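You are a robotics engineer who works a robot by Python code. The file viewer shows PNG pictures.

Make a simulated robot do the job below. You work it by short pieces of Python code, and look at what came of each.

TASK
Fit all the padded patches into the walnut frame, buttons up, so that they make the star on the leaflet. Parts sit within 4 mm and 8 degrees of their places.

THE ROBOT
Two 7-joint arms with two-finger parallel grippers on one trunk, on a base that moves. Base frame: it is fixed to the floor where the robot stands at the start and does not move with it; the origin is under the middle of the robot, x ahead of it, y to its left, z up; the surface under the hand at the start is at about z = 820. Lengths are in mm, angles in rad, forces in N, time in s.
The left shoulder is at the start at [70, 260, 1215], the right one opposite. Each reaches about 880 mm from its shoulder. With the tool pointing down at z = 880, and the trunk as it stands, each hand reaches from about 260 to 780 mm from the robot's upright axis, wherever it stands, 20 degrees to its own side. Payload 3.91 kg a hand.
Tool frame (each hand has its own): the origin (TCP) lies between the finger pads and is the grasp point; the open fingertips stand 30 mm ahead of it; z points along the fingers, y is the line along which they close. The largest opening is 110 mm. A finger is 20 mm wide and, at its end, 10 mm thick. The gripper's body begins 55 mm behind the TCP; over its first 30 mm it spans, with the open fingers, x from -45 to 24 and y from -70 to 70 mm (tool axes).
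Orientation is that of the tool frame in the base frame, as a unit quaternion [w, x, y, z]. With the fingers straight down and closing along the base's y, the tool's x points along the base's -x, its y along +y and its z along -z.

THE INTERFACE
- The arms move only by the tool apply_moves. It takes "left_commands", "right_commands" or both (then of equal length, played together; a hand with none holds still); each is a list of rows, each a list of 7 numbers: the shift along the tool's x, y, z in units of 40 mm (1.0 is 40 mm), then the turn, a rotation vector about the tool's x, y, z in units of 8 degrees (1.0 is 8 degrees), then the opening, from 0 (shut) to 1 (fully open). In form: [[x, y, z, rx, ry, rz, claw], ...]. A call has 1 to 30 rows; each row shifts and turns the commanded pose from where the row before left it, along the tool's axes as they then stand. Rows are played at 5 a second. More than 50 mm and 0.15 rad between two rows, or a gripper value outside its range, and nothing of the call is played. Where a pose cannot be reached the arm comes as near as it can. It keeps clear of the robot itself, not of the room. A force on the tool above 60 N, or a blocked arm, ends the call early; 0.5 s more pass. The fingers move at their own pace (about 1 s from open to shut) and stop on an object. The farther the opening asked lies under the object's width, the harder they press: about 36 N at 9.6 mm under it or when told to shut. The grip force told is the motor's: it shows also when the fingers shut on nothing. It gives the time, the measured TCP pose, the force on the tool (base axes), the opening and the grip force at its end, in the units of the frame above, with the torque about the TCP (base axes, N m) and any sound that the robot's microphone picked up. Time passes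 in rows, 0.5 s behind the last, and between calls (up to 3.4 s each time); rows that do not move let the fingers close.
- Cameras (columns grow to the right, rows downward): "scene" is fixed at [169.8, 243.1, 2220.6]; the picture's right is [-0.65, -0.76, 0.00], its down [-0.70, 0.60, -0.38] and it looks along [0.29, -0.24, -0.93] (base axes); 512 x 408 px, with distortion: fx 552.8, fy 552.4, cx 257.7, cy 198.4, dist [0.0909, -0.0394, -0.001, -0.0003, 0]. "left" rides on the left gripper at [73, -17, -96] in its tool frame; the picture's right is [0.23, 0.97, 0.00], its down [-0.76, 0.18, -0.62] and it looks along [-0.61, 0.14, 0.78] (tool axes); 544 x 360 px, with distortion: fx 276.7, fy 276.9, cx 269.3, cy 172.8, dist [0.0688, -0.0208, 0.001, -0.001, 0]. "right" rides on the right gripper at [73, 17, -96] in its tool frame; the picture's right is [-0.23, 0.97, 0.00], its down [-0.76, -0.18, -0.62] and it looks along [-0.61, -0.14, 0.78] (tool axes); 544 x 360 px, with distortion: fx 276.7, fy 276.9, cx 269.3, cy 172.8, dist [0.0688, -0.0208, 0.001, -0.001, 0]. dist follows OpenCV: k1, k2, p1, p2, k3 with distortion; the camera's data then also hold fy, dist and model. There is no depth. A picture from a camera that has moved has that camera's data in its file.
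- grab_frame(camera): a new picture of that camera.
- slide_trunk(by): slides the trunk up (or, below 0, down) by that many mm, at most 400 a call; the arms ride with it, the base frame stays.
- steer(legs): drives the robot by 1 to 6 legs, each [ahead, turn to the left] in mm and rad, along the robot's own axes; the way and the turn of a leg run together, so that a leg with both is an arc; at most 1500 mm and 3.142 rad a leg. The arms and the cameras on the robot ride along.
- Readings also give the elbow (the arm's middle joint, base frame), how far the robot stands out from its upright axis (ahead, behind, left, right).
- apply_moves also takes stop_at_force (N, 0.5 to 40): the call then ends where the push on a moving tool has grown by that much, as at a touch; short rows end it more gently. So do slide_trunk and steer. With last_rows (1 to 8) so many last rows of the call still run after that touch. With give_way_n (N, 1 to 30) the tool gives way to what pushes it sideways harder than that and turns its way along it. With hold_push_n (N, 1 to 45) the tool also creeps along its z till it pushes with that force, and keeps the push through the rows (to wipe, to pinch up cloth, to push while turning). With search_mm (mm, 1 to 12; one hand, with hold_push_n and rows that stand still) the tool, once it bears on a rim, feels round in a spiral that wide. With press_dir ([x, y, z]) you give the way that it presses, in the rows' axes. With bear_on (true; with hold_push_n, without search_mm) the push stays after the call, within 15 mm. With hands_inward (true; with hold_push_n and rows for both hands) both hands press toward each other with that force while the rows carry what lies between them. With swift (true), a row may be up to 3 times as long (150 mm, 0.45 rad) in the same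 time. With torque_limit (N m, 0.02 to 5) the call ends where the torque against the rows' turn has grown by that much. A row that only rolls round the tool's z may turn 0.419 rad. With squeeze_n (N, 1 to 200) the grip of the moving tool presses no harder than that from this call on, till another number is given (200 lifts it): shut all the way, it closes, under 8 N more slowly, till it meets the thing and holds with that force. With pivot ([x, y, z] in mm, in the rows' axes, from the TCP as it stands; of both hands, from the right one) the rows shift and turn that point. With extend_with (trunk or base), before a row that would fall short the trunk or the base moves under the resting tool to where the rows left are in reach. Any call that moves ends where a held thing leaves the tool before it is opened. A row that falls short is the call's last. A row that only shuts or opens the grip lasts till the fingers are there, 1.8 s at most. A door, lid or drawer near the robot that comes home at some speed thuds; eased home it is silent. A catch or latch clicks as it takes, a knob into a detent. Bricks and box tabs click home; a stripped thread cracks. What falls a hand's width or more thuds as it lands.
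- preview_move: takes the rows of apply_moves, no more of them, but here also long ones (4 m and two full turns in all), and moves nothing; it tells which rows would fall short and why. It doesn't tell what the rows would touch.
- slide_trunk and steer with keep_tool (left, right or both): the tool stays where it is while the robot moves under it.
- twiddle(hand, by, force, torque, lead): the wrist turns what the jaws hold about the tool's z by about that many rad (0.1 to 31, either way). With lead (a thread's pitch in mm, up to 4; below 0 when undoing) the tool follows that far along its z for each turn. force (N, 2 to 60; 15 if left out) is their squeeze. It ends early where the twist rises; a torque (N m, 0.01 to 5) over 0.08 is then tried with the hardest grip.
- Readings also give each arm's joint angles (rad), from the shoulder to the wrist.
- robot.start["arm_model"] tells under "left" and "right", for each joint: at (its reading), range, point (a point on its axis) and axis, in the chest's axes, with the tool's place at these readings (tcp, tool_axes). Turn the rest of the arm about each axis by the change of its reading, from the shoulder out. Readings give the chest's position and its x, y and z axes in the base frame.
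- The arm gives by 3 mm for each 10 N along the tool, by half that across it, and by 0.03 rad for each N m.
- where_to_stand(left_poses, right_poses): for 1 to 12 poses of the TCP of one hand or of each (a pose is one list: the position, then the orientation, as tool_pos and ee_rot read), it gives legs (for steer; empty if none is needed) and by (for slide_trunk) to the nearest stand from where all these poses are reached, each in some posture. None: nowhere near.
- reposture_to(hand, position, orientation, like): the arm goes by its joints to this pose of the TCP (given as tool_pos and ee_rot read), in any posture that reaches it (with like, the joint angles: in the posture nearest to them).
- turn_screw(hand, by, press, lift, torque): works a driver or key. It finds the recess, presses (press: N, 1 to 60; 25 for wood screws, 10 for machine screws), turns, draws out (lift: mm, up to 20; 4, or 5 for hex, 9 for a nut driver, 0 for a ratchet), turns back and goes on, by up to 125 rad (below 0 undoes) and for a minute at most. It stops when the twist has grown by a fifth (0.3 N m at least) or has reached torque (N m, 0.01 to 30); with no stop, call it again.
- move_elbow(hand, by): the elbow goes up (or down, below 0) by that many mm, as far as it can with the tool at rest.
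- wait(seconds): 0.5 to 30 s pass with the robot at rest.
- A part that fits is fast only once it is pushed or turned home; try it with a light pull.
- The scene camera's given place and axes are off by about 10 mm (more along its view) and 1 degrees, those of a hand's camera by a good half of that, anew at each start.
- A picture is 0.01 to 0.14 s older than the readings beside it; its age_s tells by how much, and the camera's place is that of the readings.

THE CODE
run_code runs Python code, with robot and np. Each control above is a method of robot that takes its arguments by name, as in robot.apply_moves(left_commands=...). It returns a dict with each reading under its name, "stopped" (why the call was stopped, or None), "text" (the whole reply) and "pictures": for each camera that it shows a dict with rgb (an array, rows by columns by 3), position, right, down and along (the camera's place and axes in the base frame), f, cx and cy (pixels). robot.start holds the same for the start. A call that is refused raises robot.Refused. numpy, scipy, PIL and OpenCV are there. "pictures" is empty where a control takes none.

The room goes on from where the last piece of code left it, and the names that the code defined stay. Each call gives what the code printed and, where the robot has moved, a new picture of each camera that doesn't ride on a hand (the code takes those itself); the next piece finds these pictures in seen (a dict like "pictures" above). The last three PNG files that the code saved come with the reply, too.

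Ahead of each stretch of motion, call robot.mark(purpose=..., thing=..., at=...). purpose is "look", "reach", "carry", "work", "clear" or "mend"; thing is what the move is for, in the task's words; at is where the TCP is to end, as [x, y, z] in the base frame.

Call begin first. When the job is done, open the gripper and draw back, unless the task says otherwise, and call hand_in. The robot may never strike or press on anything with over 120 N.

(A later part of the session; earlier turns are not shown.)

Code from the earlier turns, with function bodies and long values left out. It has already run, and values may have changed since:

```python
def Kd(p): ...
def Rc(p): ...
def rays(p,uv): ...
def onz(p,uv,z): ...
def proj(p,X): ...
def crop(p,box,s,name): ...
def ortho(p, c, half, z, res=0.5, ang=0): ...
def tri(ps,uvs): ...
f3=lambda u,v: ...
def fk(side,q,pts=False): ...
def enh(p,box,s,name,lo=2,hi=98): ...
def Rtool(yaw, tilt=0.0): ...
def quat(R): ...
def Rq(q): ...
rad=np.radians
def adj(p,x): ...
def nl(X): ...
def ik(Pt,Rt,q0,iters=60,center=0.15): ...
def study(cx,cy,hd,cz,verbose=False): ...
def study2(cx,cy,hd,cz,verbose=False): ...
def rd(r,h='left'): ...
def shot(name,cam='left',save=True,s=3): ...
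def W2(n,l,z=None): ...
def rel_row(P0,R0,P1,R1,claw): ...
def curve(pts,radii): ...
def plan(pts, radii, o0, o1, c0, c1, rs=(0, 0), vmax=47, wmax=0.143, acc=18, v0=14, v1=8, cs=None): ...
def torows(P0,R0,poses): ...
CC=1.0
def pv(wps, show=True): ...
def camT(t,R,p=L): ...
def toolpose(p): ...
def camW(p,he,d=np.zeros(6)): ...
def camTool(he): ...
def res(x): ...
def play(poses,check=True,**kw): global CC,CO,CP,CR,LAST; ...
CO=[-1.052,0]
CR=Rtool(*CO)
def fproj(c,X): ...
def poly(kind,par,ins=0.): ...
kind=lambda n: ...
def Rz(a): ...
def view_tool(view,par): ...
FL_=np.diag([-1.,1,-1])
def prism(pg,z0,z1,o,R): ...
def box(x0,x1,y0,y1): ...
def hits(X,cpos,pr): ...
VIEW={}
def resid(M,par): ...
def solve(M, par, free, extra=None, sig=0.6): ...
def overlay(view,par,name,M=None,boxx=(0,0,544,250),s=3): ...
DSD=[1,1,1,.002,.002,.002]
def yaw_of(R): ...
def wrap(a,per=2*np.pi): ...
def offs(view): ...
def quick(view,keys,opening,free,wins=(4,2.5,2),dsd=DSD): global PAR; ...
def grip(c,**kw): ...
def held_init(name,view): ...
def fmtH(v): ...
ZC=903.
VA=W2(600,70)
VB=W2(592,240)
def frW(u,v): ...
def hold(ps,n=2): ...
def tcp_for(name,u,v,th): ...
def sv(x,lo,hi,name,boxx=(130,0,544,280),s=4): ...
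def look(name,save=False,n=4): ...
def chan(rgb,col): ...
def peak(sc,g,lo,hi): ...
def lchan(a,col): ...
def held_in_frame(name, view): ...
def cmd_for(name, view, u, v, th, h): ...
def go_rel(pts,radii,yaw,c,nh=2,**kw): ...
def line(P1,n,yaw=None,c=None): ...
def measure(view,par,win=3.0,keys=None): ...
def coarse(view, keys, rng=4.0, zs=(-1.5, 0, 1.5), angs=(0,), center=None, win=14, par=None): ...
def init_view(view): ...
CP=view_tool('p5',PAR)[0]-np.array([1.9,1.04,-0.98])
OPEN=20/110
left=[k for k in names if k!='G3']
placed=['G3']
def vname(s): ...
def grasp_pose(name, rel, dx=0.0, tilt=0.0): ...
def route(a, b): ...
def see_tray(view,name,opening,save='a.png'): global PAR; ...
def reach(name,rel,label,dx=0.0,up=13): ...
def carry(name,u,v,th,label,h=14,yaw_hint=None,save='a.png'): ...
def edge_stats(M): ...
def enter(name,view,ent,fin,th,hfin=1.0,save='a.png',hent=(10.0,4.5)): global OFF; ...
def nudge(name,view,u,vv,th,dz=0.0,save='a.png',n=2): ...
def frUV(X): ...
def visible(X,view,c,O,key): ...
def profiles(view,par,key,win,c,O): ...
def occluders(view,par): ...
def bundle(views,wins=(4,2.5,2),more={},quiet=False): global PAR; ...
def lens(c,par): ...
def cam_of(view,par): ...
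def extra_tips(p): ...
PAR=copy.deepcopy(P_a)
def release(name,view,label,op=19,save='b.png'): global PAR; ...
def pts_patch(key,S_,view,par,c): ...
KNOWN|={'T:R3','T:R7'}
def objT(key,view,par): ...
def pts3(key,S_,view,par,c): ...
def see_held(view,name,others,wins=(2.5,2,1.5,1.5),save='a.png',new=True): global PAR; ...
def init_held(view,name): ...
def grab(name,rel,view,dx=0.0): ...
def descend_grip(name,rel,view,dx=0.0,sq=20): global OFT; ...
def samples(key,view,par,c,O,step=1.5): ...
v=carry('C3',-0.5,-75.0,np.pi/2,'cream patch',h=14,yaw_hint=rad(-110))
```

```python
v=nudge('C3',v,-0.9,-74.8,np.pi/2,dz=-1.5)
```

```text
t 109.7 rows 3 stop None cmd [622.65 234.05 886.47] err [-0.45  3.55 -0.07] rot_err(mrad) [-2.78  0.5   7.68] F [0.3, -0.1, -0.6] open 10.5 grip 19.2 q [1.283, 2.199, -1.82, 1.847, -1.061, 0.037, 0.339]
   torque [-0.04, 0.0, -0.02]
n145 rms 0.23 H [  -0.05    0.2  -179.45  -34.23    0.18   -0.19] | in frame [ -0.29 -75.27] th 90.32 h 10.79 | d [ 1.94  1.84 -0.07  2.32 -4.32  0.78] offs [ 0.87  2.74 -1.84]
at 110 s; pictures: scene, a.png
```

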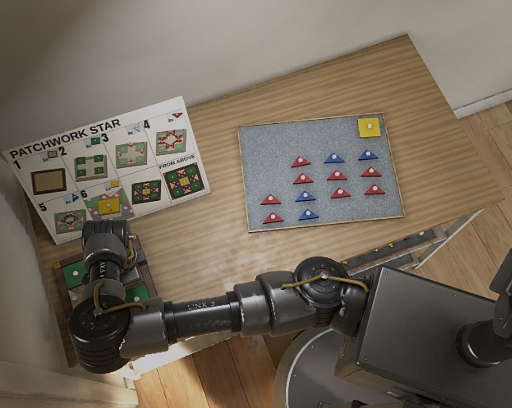

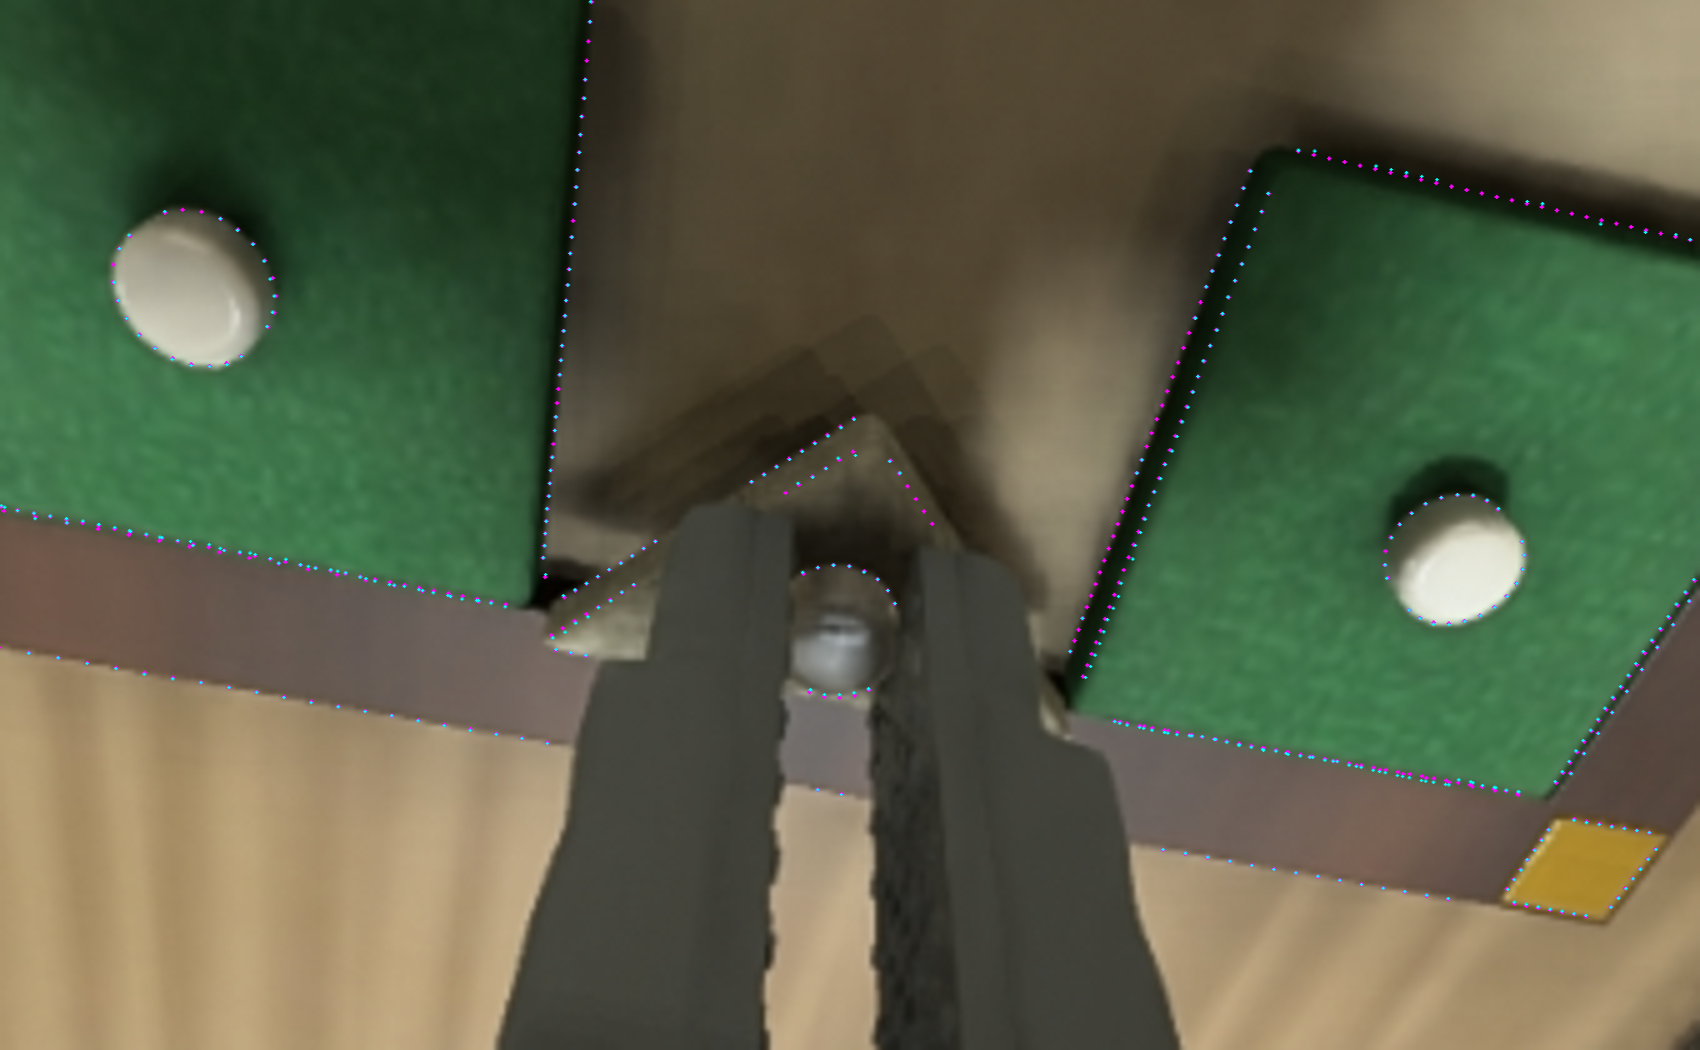

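```python
v=enter('C3',v,(-0.5,-75.5),(-0.4,-78.1),np.pi/2,hfin=0.0,hent=(8.5,4.0))
```

```text
t 110.9 rows 6 stop None cmd [621.6  231.42 875.68] err [ 0.9   3.28 -1.18] rot_err(mrad) [-1.65 -1.14  7.76] F [0.1, 0.2, 0.7] open 10.5 grip 19.0 q [1.306, 2.19, -1.847, 1.843, -1.056, 0.023, 0.332]
   torque [0.04, 0.05, 0.0]
e146 rms 0.25 H [  -0.02    0.2  -179.5   -34.22    0.27   -0.13] | in frame [  0.15 -77.67] th 89.75 h 0.53 | d [ 2.87  0.71  0.72 -0.79 -1.78  0.14] offs [ 1.67  3.08 -1.31]
at 111 s; pictures: scene, a.png
```

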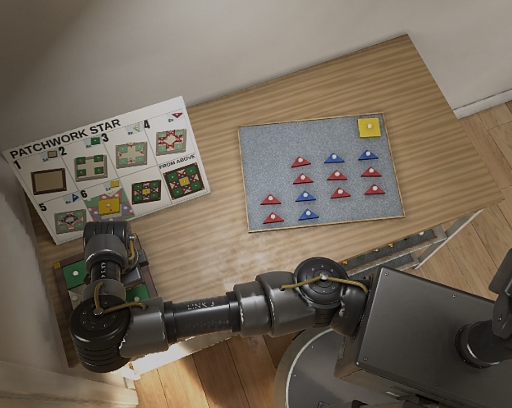

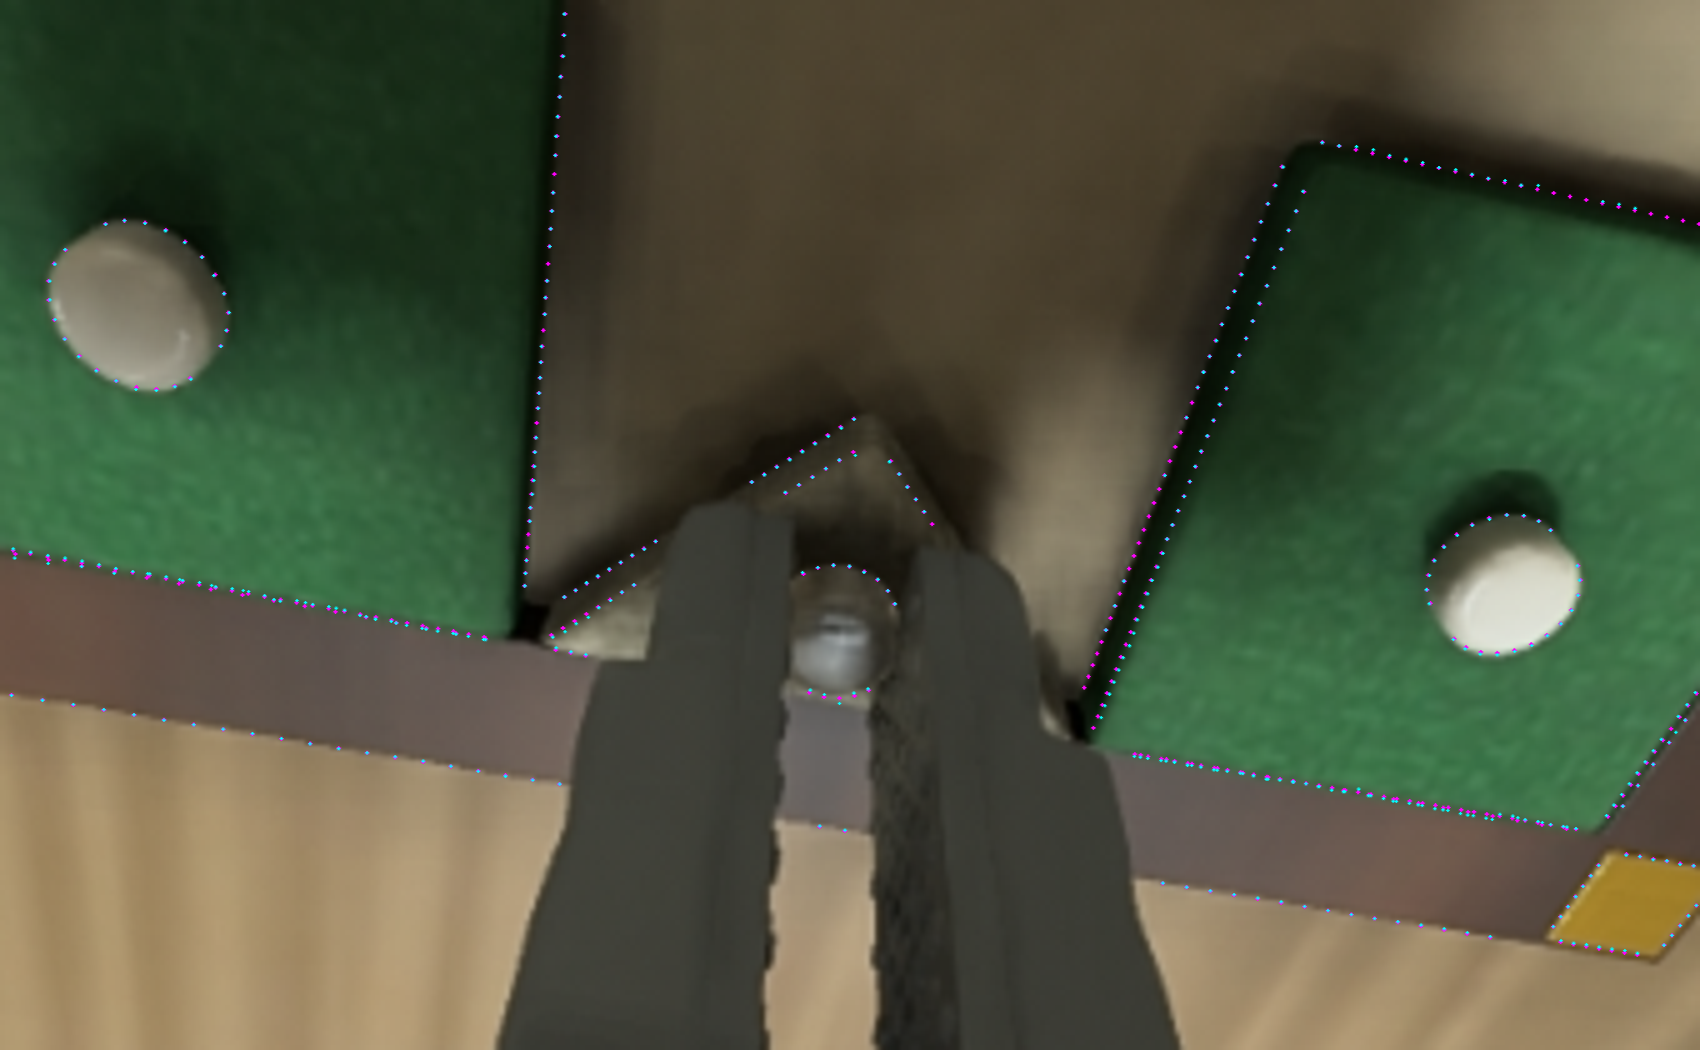

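```python
OFF=offs(v)[0]
v=release('C3',v,'cream patch')
OFT=np.array([3.5,1.2,-0.9])
P1,yaw=grasp_pose('R0',0.0,2.0); print(P1,np.degrees(yaw))
Pc=P1-OFT
pts=[CP,np.r_[CP[:2],ZC-3],np.r_[VB,ZC-3],np.r_[VA,ZC-3],np.r_[Pc[:2],ZC-3],Pc+[0,0,13]]
ps=plan(pts,[12,120,120,20],CO,[yaw,0],CC,OPEN,rs=(18,10),v0=8)+[(Pc,[yaw,0],OPEN)]+[(Pc,[yaw+0.12,0],OPEN)]
print(len(ps),robot.preview_move(left_commands=torows(CP,CR,ps))['text'])
```

```text
t 111.5 rows 1 stop None cmd [621.6  231.42 875.68] err [-0.1   2.98  0.22] rot_err(mrad) [-1.65 -1.14  7.76] F [1.2, 0.0, 0.6] open 19.4 grip 0.0 q [1.304, 2.19, -1.843, 1.847, -1.058, 0.023, 0.335]
r147 rms 0.23 top in hand z -35.40 {'G3': [-60.49, -60.25, -0.18], 'G2': [59.36, -60.44, 0.14], 'C0': [78.07, 0.05, -179.68], 'C3': [0.07, -78.04, 89.91]}
[ 579.03 -292.96  867.53] -30.635440141601006
17 every row is in reach
at 112 s; pictures: scene, b.png
```

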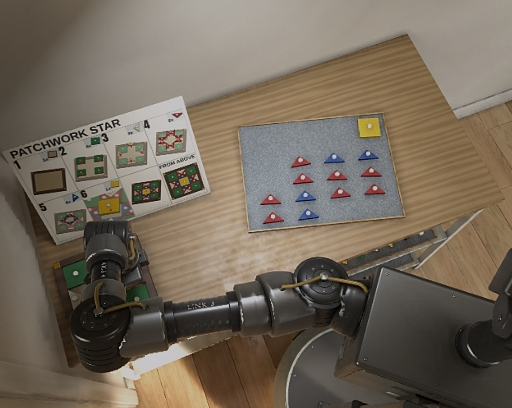

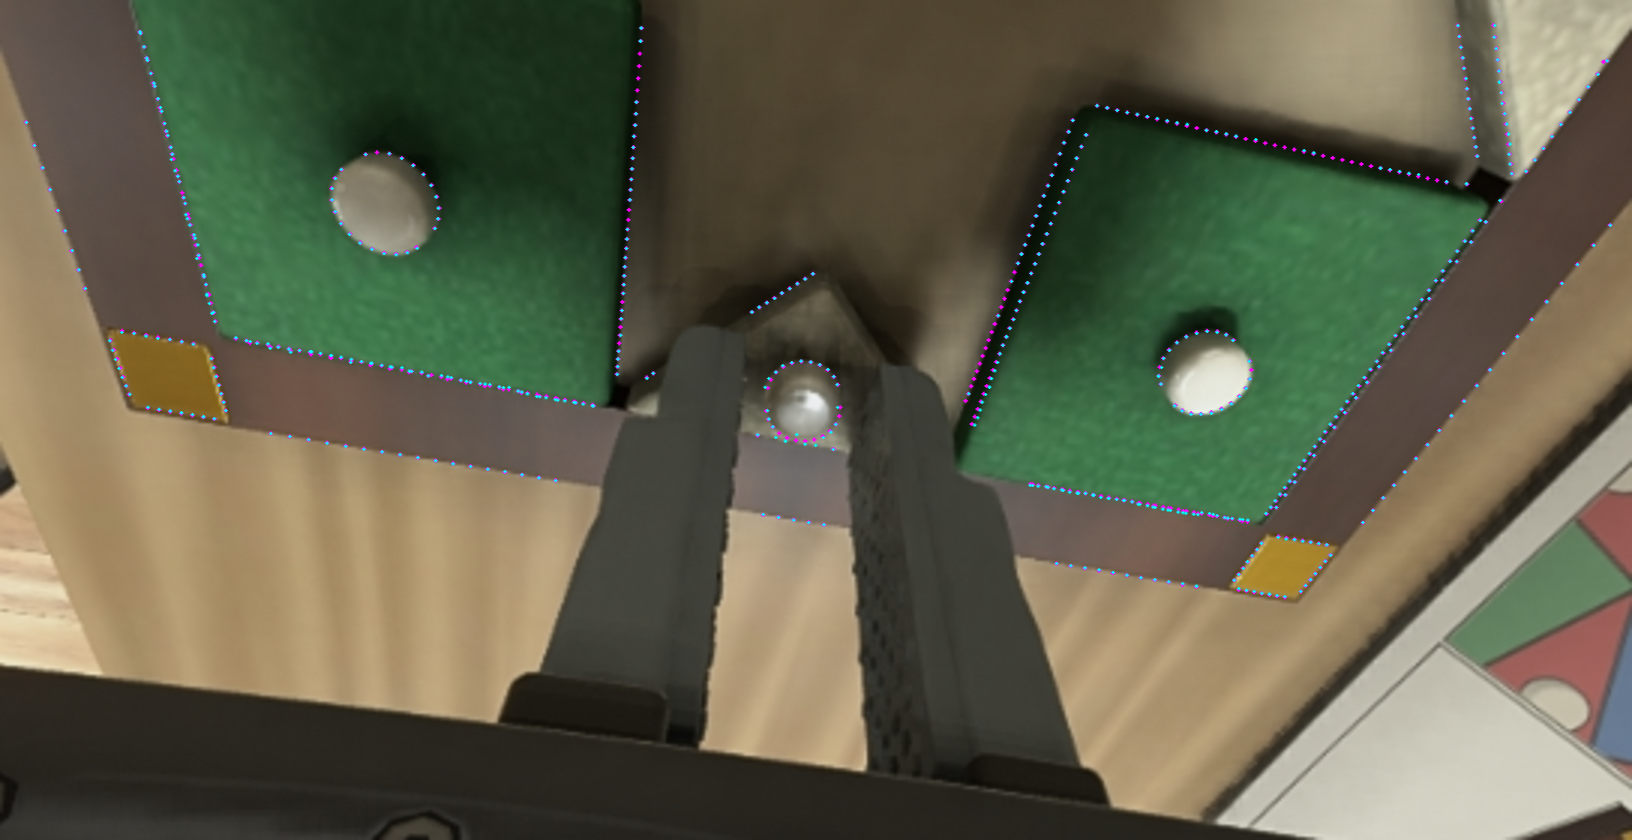

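```python
v=reach('R0',0.0,'red patch',dx=2.0)
```

```text
t 115.1 rows 16 stop None cmd [ 575.53 -294.16  881.43] err [1.87 1.96 0.77] rot_err(mrad) [-2.46 -1.4   4.47] F [0.3, 0.0, -0.7] open 19.4 grip 0.1 q [1.649, 0.904, -1.957, 1.777, -1.241, -0.019, 2.953]
h148 rms 0.23 top in hand [  1.92   0.77 -47.61] rel 0.4 offs [3.23 0.72 0.31] moved [ 0.03  0.1  -0.17]
at 115 s; pictures: scene, a.png
```

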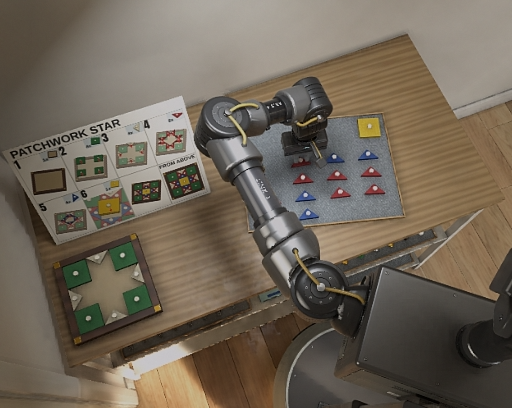

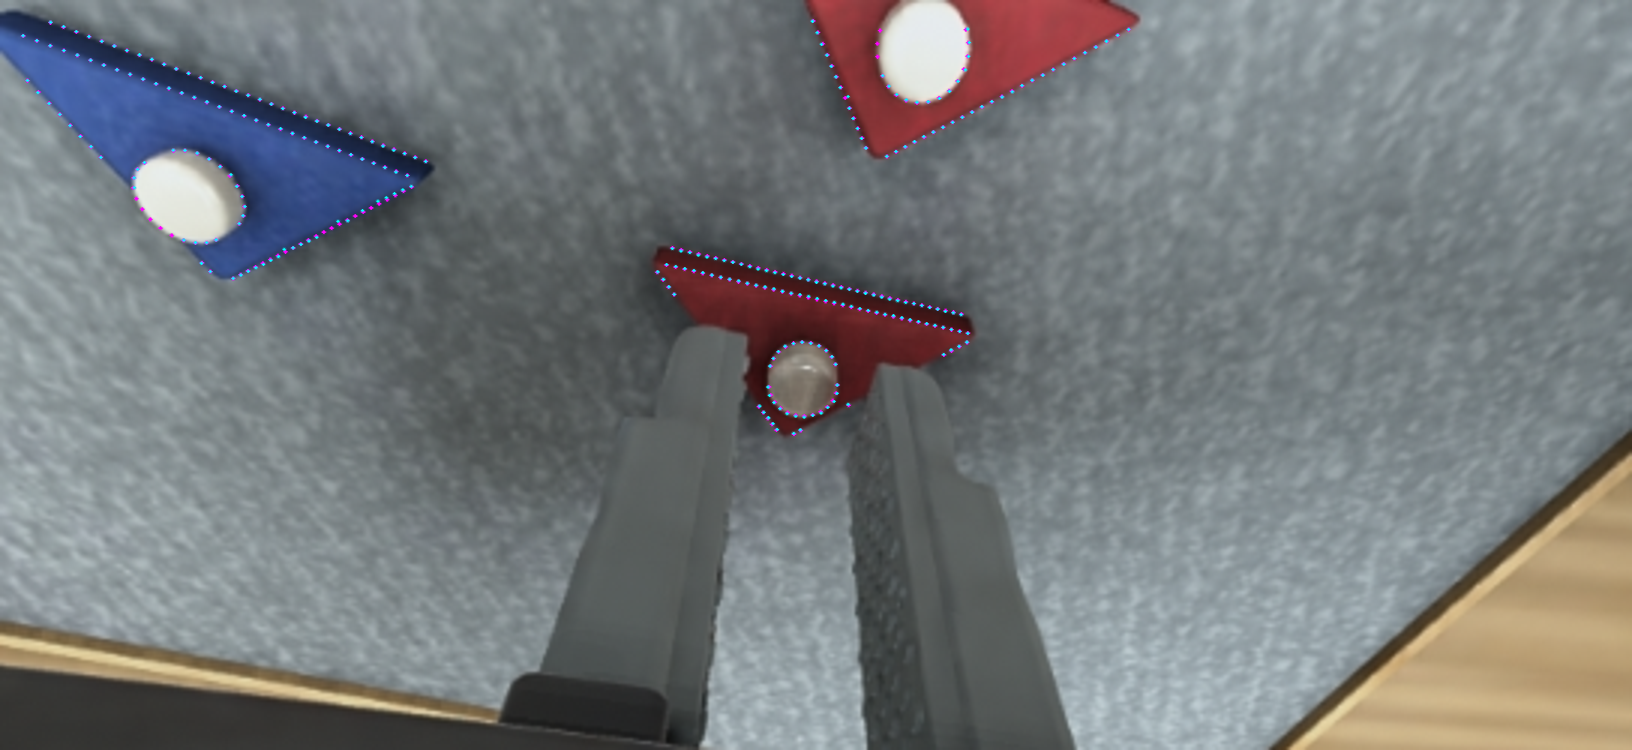

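```python
grab('R0',0.0,v,dx=2.0)
OFF=np.array([2.3,0.8,-0.5])
v=carry('R0',14.0,56.0,np.pi,'red patch',h=15,yaw_hint=rad(-200))
```

```text
t 116.0 rows 2 stop None cmd [ 575.83 -293.58  867.22] err [2.87 1.78 0.68] rot_err(mrad) [-2.46 -1.39  4.07] F [-0.7, -0.7, 0.4] open 19.4 grip 0.0 q [1.618, 0.902, -1.96, 1.765, -1.215, -0.04, 2.934]
g149 rms 0.21 top in hand [  2.56  -0.13 -32.82] rel -0.0 offs [ 2.77  1.1  -0.27] moved [-0.05 -0.12 -0.04]
t 117.0 rows 1 stop None cmd [ 575.83 -293.58  867.22] err [3.17 2.18 0.78] rot_err(mrad) [-0.54 -1.93  4.07] F [-0.6, 0.3, -0.2] open 10.6 grip 20.3 q [1.618, 0.901, -1.96, 1.763, -1.218, -0.038, 2.934]
c150 rms 0.18 H [  2.56   0.17   0.97 -32.93  -0.21  -0.85]
t 122.5 rows 26 stop None cmd [681.66 354.06 888.04] err [0.34 3.34 1.36] rot_err(mrad) [-2.33 -1.61  6.36] F [0.2, -0.1, 0.3] open 10.6 grip 19.6 q [1.122, 2.098, -1.953, 1.314, -0.853, 0.394, -1.553]
p151 rms 0.23 H [  2.72   0.13   1.02 -33.1   -0.24  -1.  ] | in frame [13.34 57.1 ] th -179.53 h 15.37 | d [ 3.08 -1.07  0.79 -1.09 -1.08 -0.73] offs [2.   2.06 0.05]
   shifted to {'C2': [-1.46, 77.85, -90.57]}
at 122 s; pictures: scene, b.png, a.png
```

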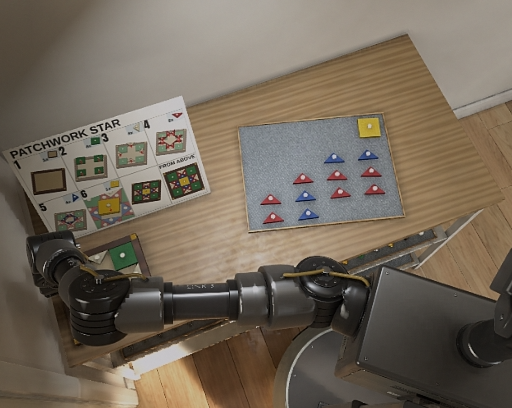

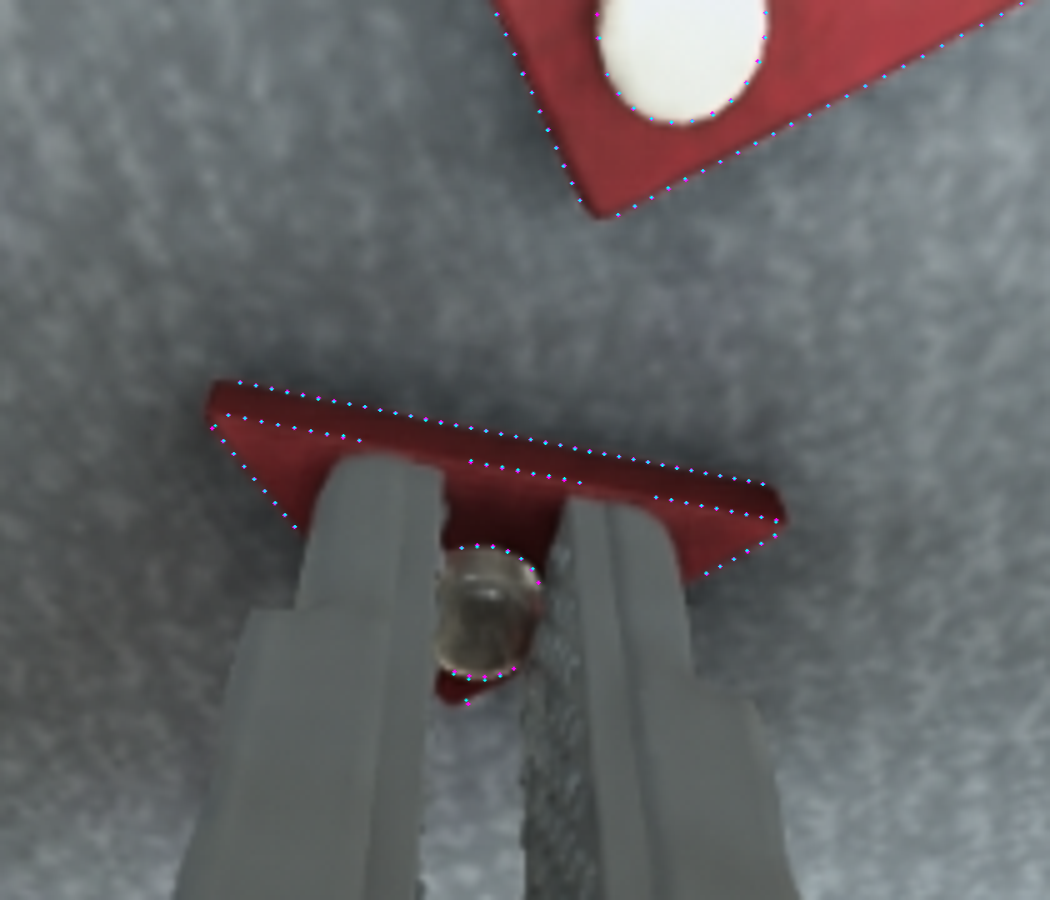

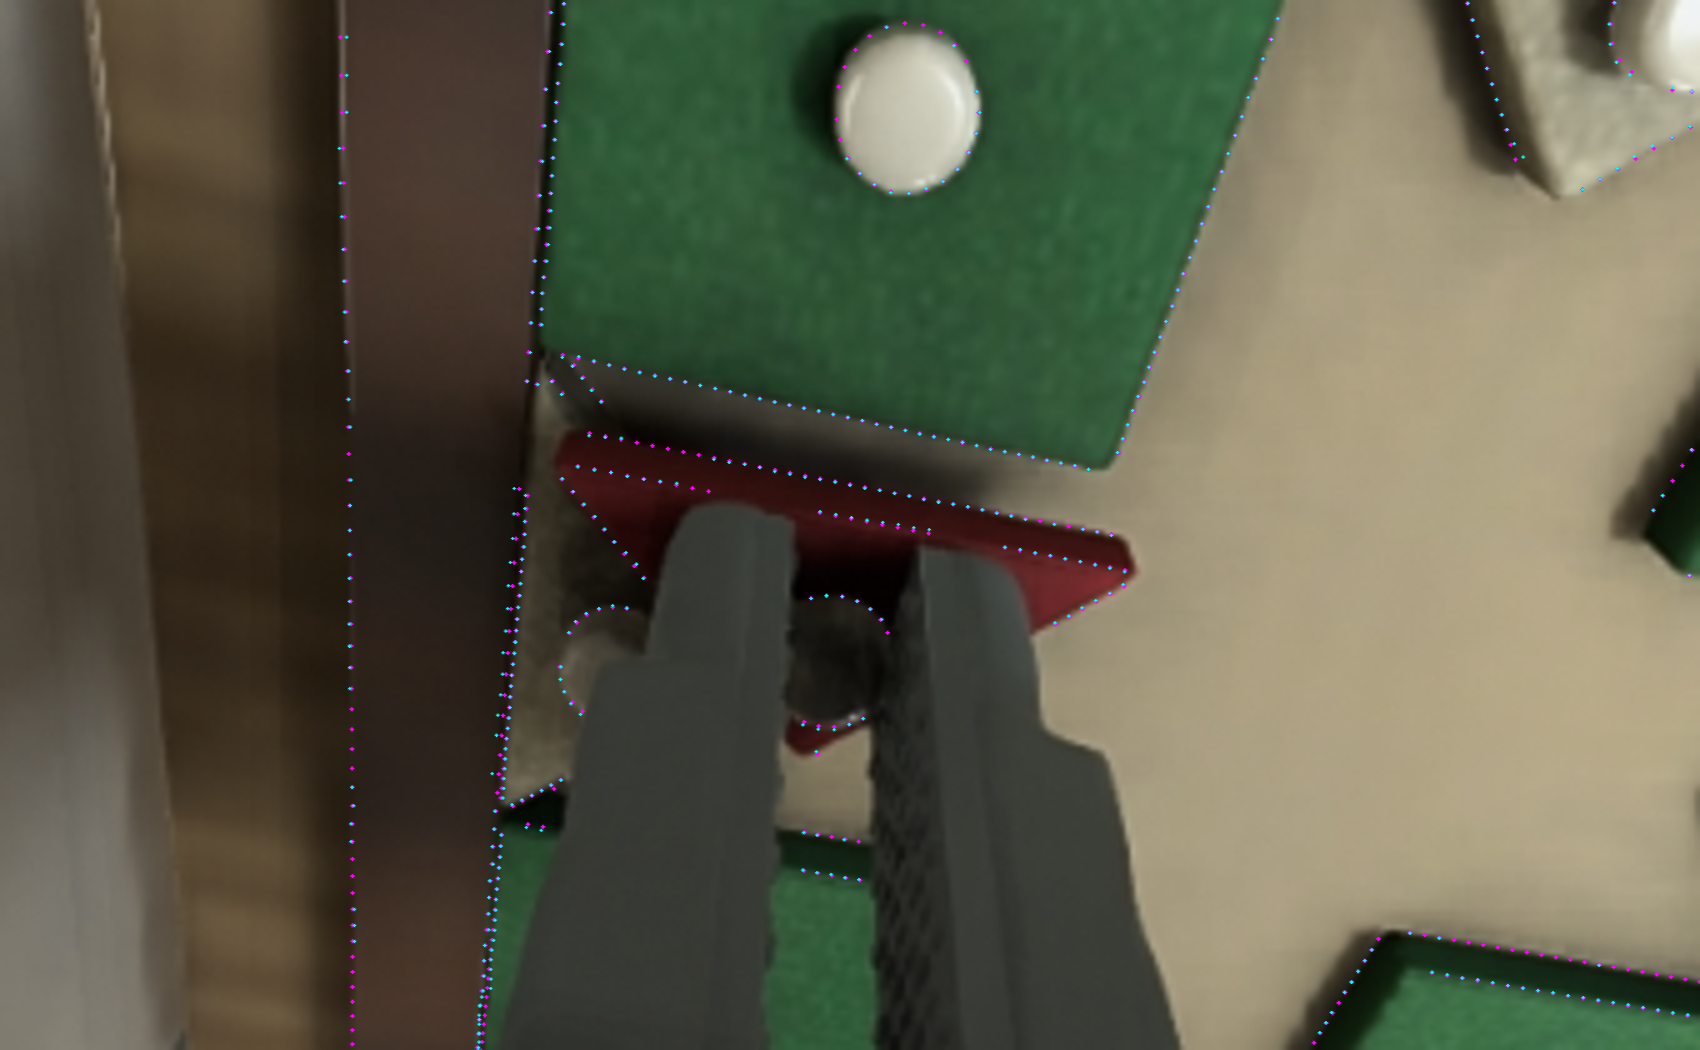

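```python
v=enter('R0',v,(14.1,56.2),(18.4,60.5),np.pi,hfin=0.3,hent=(10.5,3.5))
```

```text
t 124.0 rows 6 stop None cmd [687.56 355.54 872.97] err [0.24 3.16 0.43] rot_err(mrad) [0.   0.   4.36] F [-0.4, 0.2, 2.6] open 10.6 grip 19.6 q [1.154, 2.058, -2.016, 1.262, -0.819, 0.412, -1.56]
   torque [-0.05, 0.02, 0.0]
e152 rms 0.21 H [  2.78   0.06   0.26 -33.02  -0.12   0.08] | in frame [18.78 60.39] th 179.26 h 0.48 | d [ 3.75 -0.39  0.41  1.05 -0.25  1.37] offs [2.52 1.67 0.14]
   shifted to {'G0': [57.98, 60.53, -0.06]}
at 124 s; pictures: scene, a.png
```

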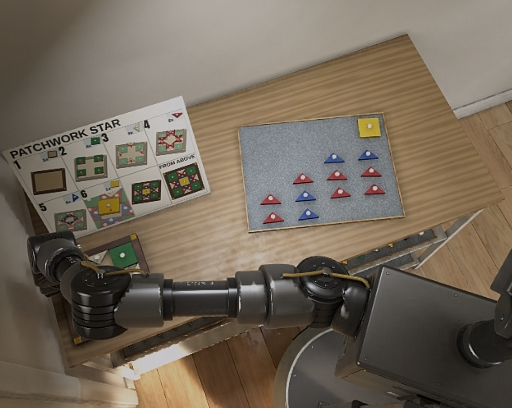

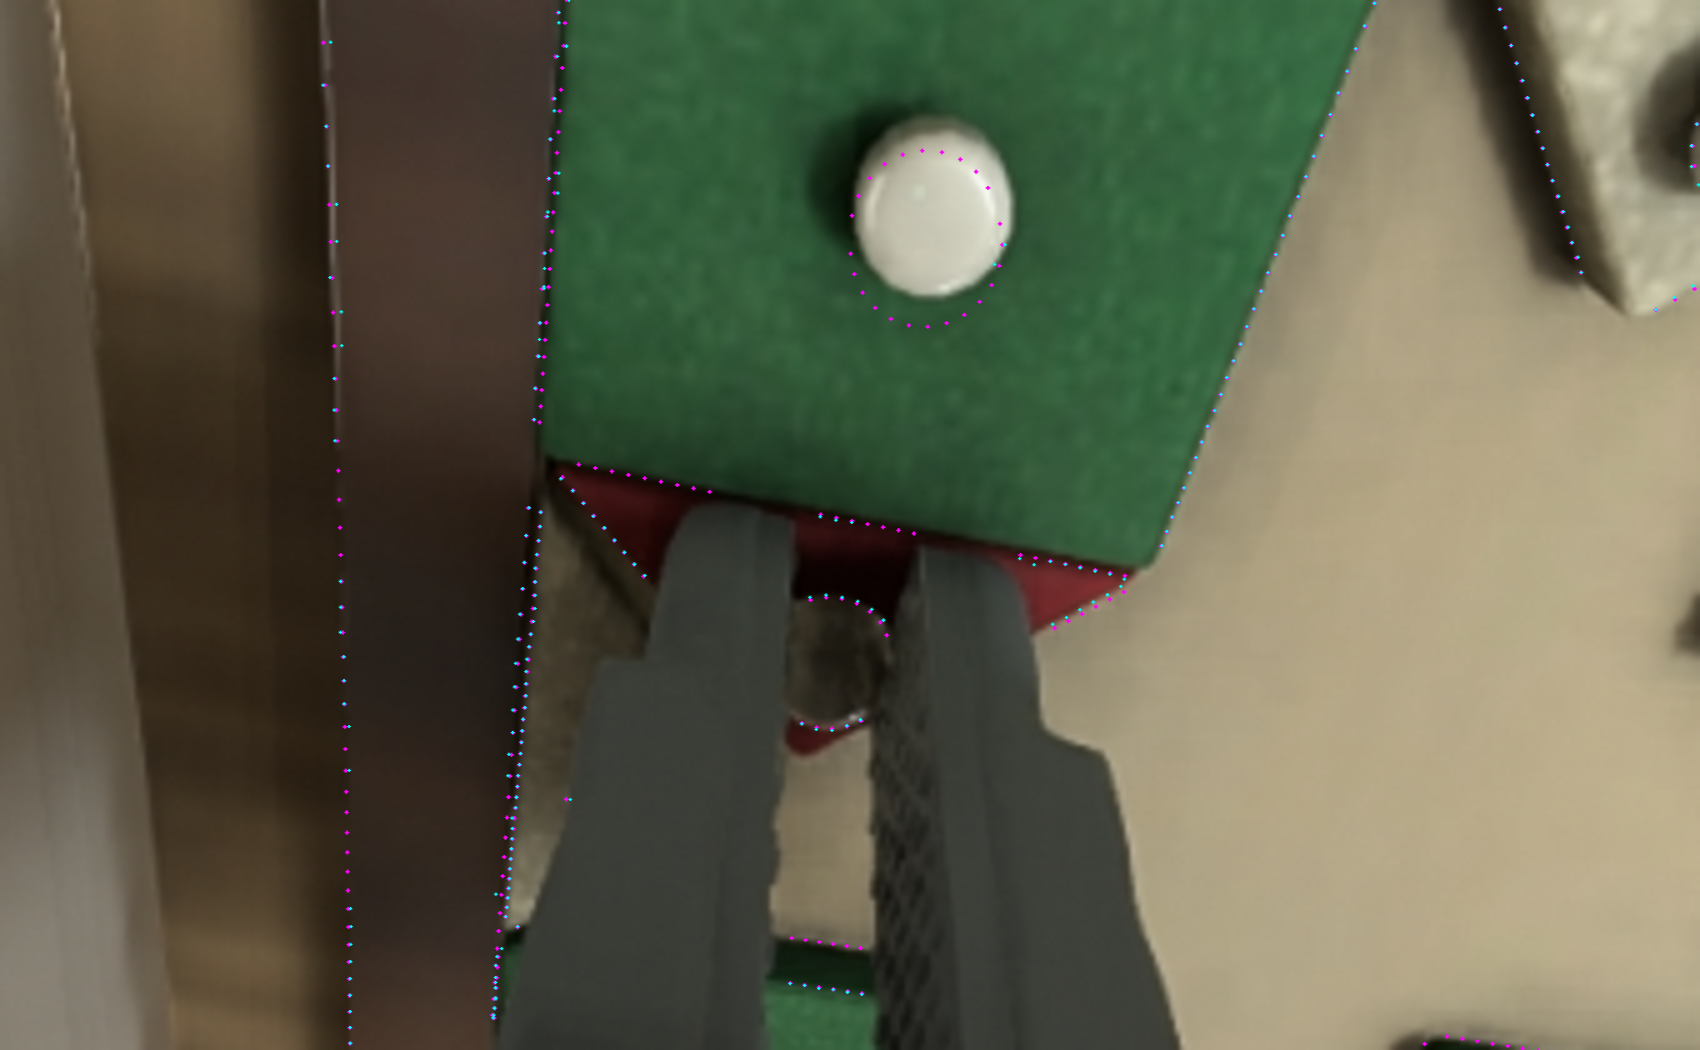

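```python
PAR['F:G0']=np.array([60.3,60.1,0.0]); see_held(v,'R0',placed,new=False,save=None); print(PAR['F:G0']*[1,1,57.3])
OFF=offs(v)[0]
v=release('R0',v,'red patch')
v=reach('R6',rad(-180),'red patch',dx=-2.0)
```

```text
e152 rms 0.20 H [  2.78   0.06   0.25 -33.02  -0.13   0.08] | in frame [18.75 60.4 ] th 179.26 h 0.45 | d [ 3.73 -0.36  0.38  0.88 -0.17  1.54] offs [2.5  1.69 0.11]
   shifted to {'G0': [60.37, 60.56, -0.03]}
[60.37 60.56 -0.03]
t 124.6 rows 1 stop None cmd [687.56 355.54 872.97] err [0.14 3.16 0.23] rot_err(mrad) [0.   0.   4.36] F [-0.8, 0.0, 3.2] open 19.4 grip 1.1 q [1.154, 2.059, -2.016, 1.264, -0.819, 0.408, -1.559]
r153 rms 0.22 top in hand z -33.28 {'G3': [-60.26, -60.39, 0.03], 'G2': [59.46, -60.48, 0.14], 'G1': [-60.8, 60.5, 0.13], 'G0': [60.4, 60.56, 0.03], 'C0': [77.96, -0.09, -180.07], 'C2': [-1.48, 77.87, -90.55], 'C3': [0.08, -78.25, 89.92], 'R0': [18.35, 60.36, 179.44]}
t 129.4 rows 22 stop None cmd [ 379.44 -383.57  880.22] err [ 2.26  2.27 -1.12] rot_err(mrad) [0.   0.   3.82] F [0.1, 0.0, -0.6] open 19.6 grip 0.0 q [1.651, 0.424, -1.965, 1.911, -1.206, -0.047, 0.258]
h154 rms 0.13 top in hand [ -1.41   1.76 -43.57] rel -179.8 offs [ 4.98  0.49 -2.52] moved [ 0.28 -1.19 -0.07]
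at 129 s; pictures: scene, b.png, a.png
```

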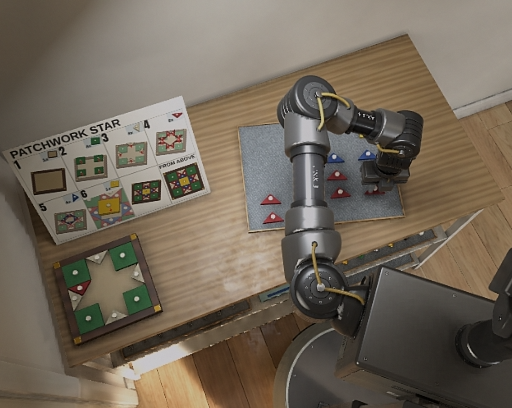

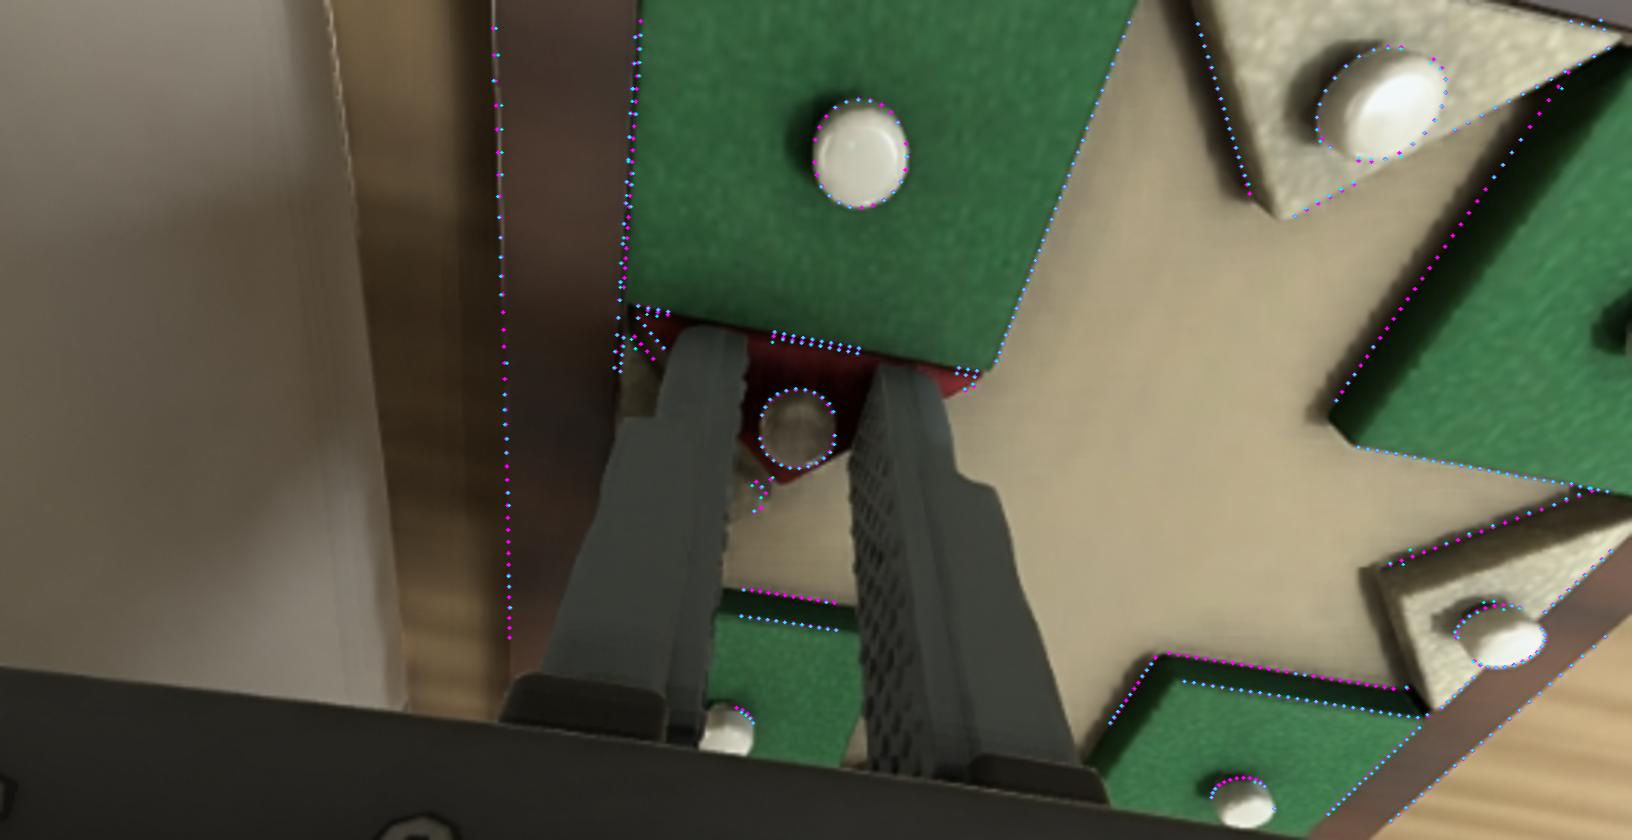

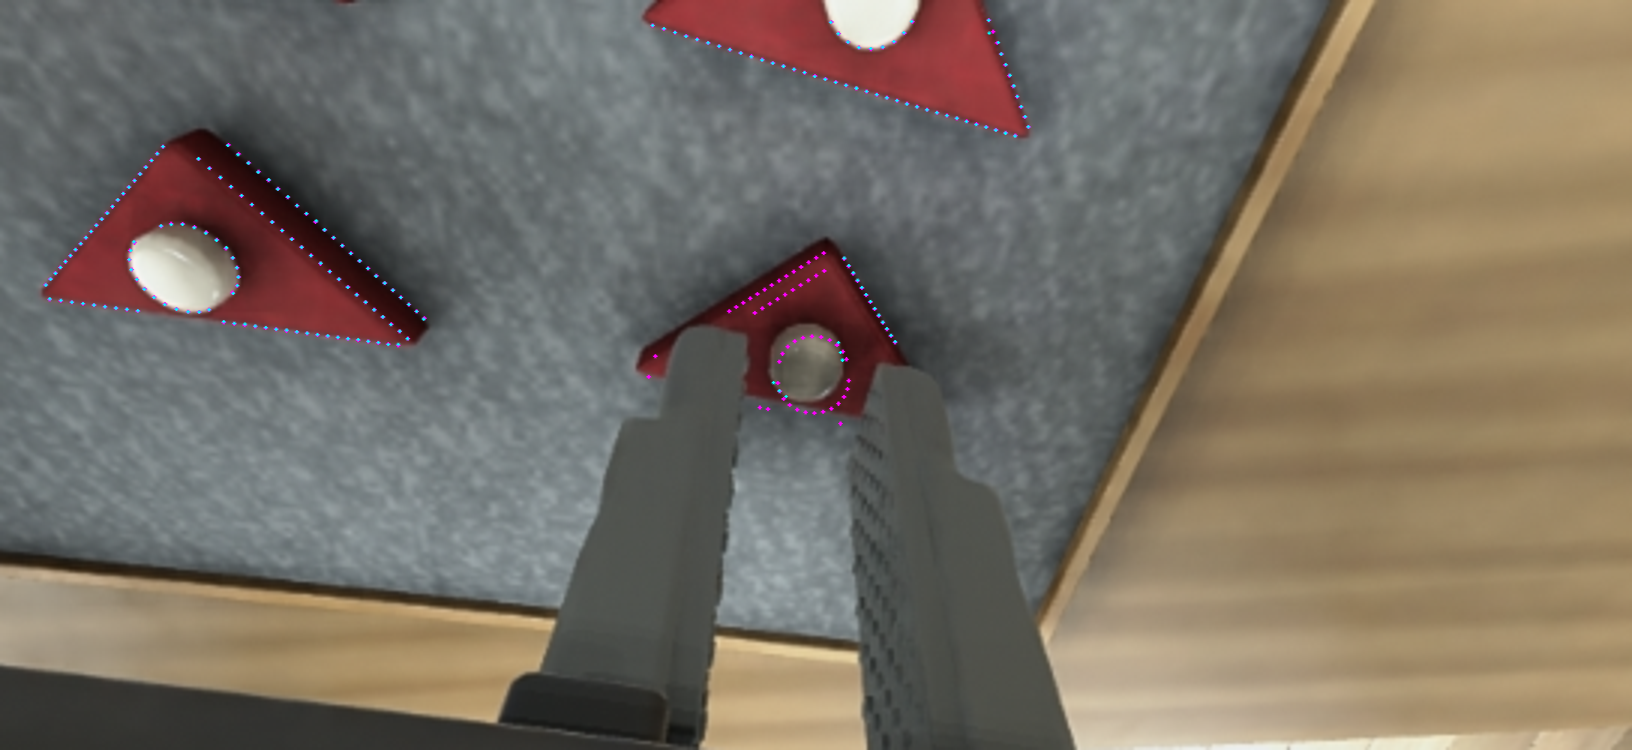

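```python
print(KNOWN)
def see_tray(view,name,opening,save='a.png',new=True):
    global PAR
    if new: look(view)
    keys=['T:'+k for k in left]; VIEW[view]=dict(keys=keys,open=opening); PAR['d:'+view]=np.zeros(6)
    T0=PAR['T:'+name].copy()
    try:
        G,sc=coarse(view,keys); PAR['d:'+view][:3]=-G[:3]
    except Exception as e: G=None
    loose=set()
    for k in keys:
        if (k not in KNOWN and np.linalg.norm(PAR[k][:2]-CP[:2])<130) or np.linalg.norm(PAR[k][:2]-CP[:2])<110:
            try:
                g,sc=coarse(view,[k],rng=4.0,zs=(0,),angs=rad(np.arange(-6,6.1,1.5)),center=np.r_[PAR[k][:2],830])
                if k not in KNOWN or np.linalg.norm(g[:2])>1.1:
                    if k=='T:'+name or k not in KNOWN: PAR[k]=PAR[k]+[g[0],g[1],g[3]]
                    loose.add(k)
            except Exception: pass
    P0={k:PAR[k].copy() for k in keys}
    for win in (3,2.5,2):
        M=measure(view,PAR,win); fr_={'d:'+view:(0,DSD)}
        for m in M: fr_[m[1]]=(P0[m[1]],[.5,.5,.012] if (m[1] in KNOWN and m[1] not in loose) else [2,2,.06])
        PAR,SD,rms=solve(M,PAR,fr_)
    for m in M:
        if len(m[2])>45 and np.linalg.norm(PAR[m[1]][:2]-CP[:2])<110: KNOWN.add(m[1])
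    P_,R_=view_tool(view,PAR); o,R=objT('T:'+name,view,PAR)
    n=sum(len(m[2]) for m in M if m[1]=='T:'+name)
    print(view,'rms %.2f'%rms,'n',n,'top in hand',(R_@FL_).T@(o+[0,0,PAR['t'][0]]-P_),'rel %.1f'%np.degrees(wrap(yaw_of(R_)-PAR['T:'+name][2])),'offs',offs(view)[0],'moved',(PAR['T:'+name]-T0)*[1,1,57.3],'loose',loose)
    if save: overlay(view,PAR,save,M,(0,0,544,250),3)
    return n
see_tray(v,'R6',20,new=False)
```

```text
{'T:R7', 'T:B1', 'T:C2', 'T:B0', 'T:R2', 'T:G0', 'T:C0', 'T:R6', 'T:R0', 'T:G1', 'T:R5', 'T:R1', 'T:R3', 'T:R4', 'T:B2', 'T:G2', 'T:C3', 'T:Y', 'T:C1'}
h154 rms 0.11 n 76 top in hand [ -3.09   0.17 -43.85] rel -179.9 offs [ 4.6   0.21 -2.25] moved [ 1.93 -0.14  0.08] loose {'T:R3', 'T:R6'}
at 129 s; pictures: a.png
```

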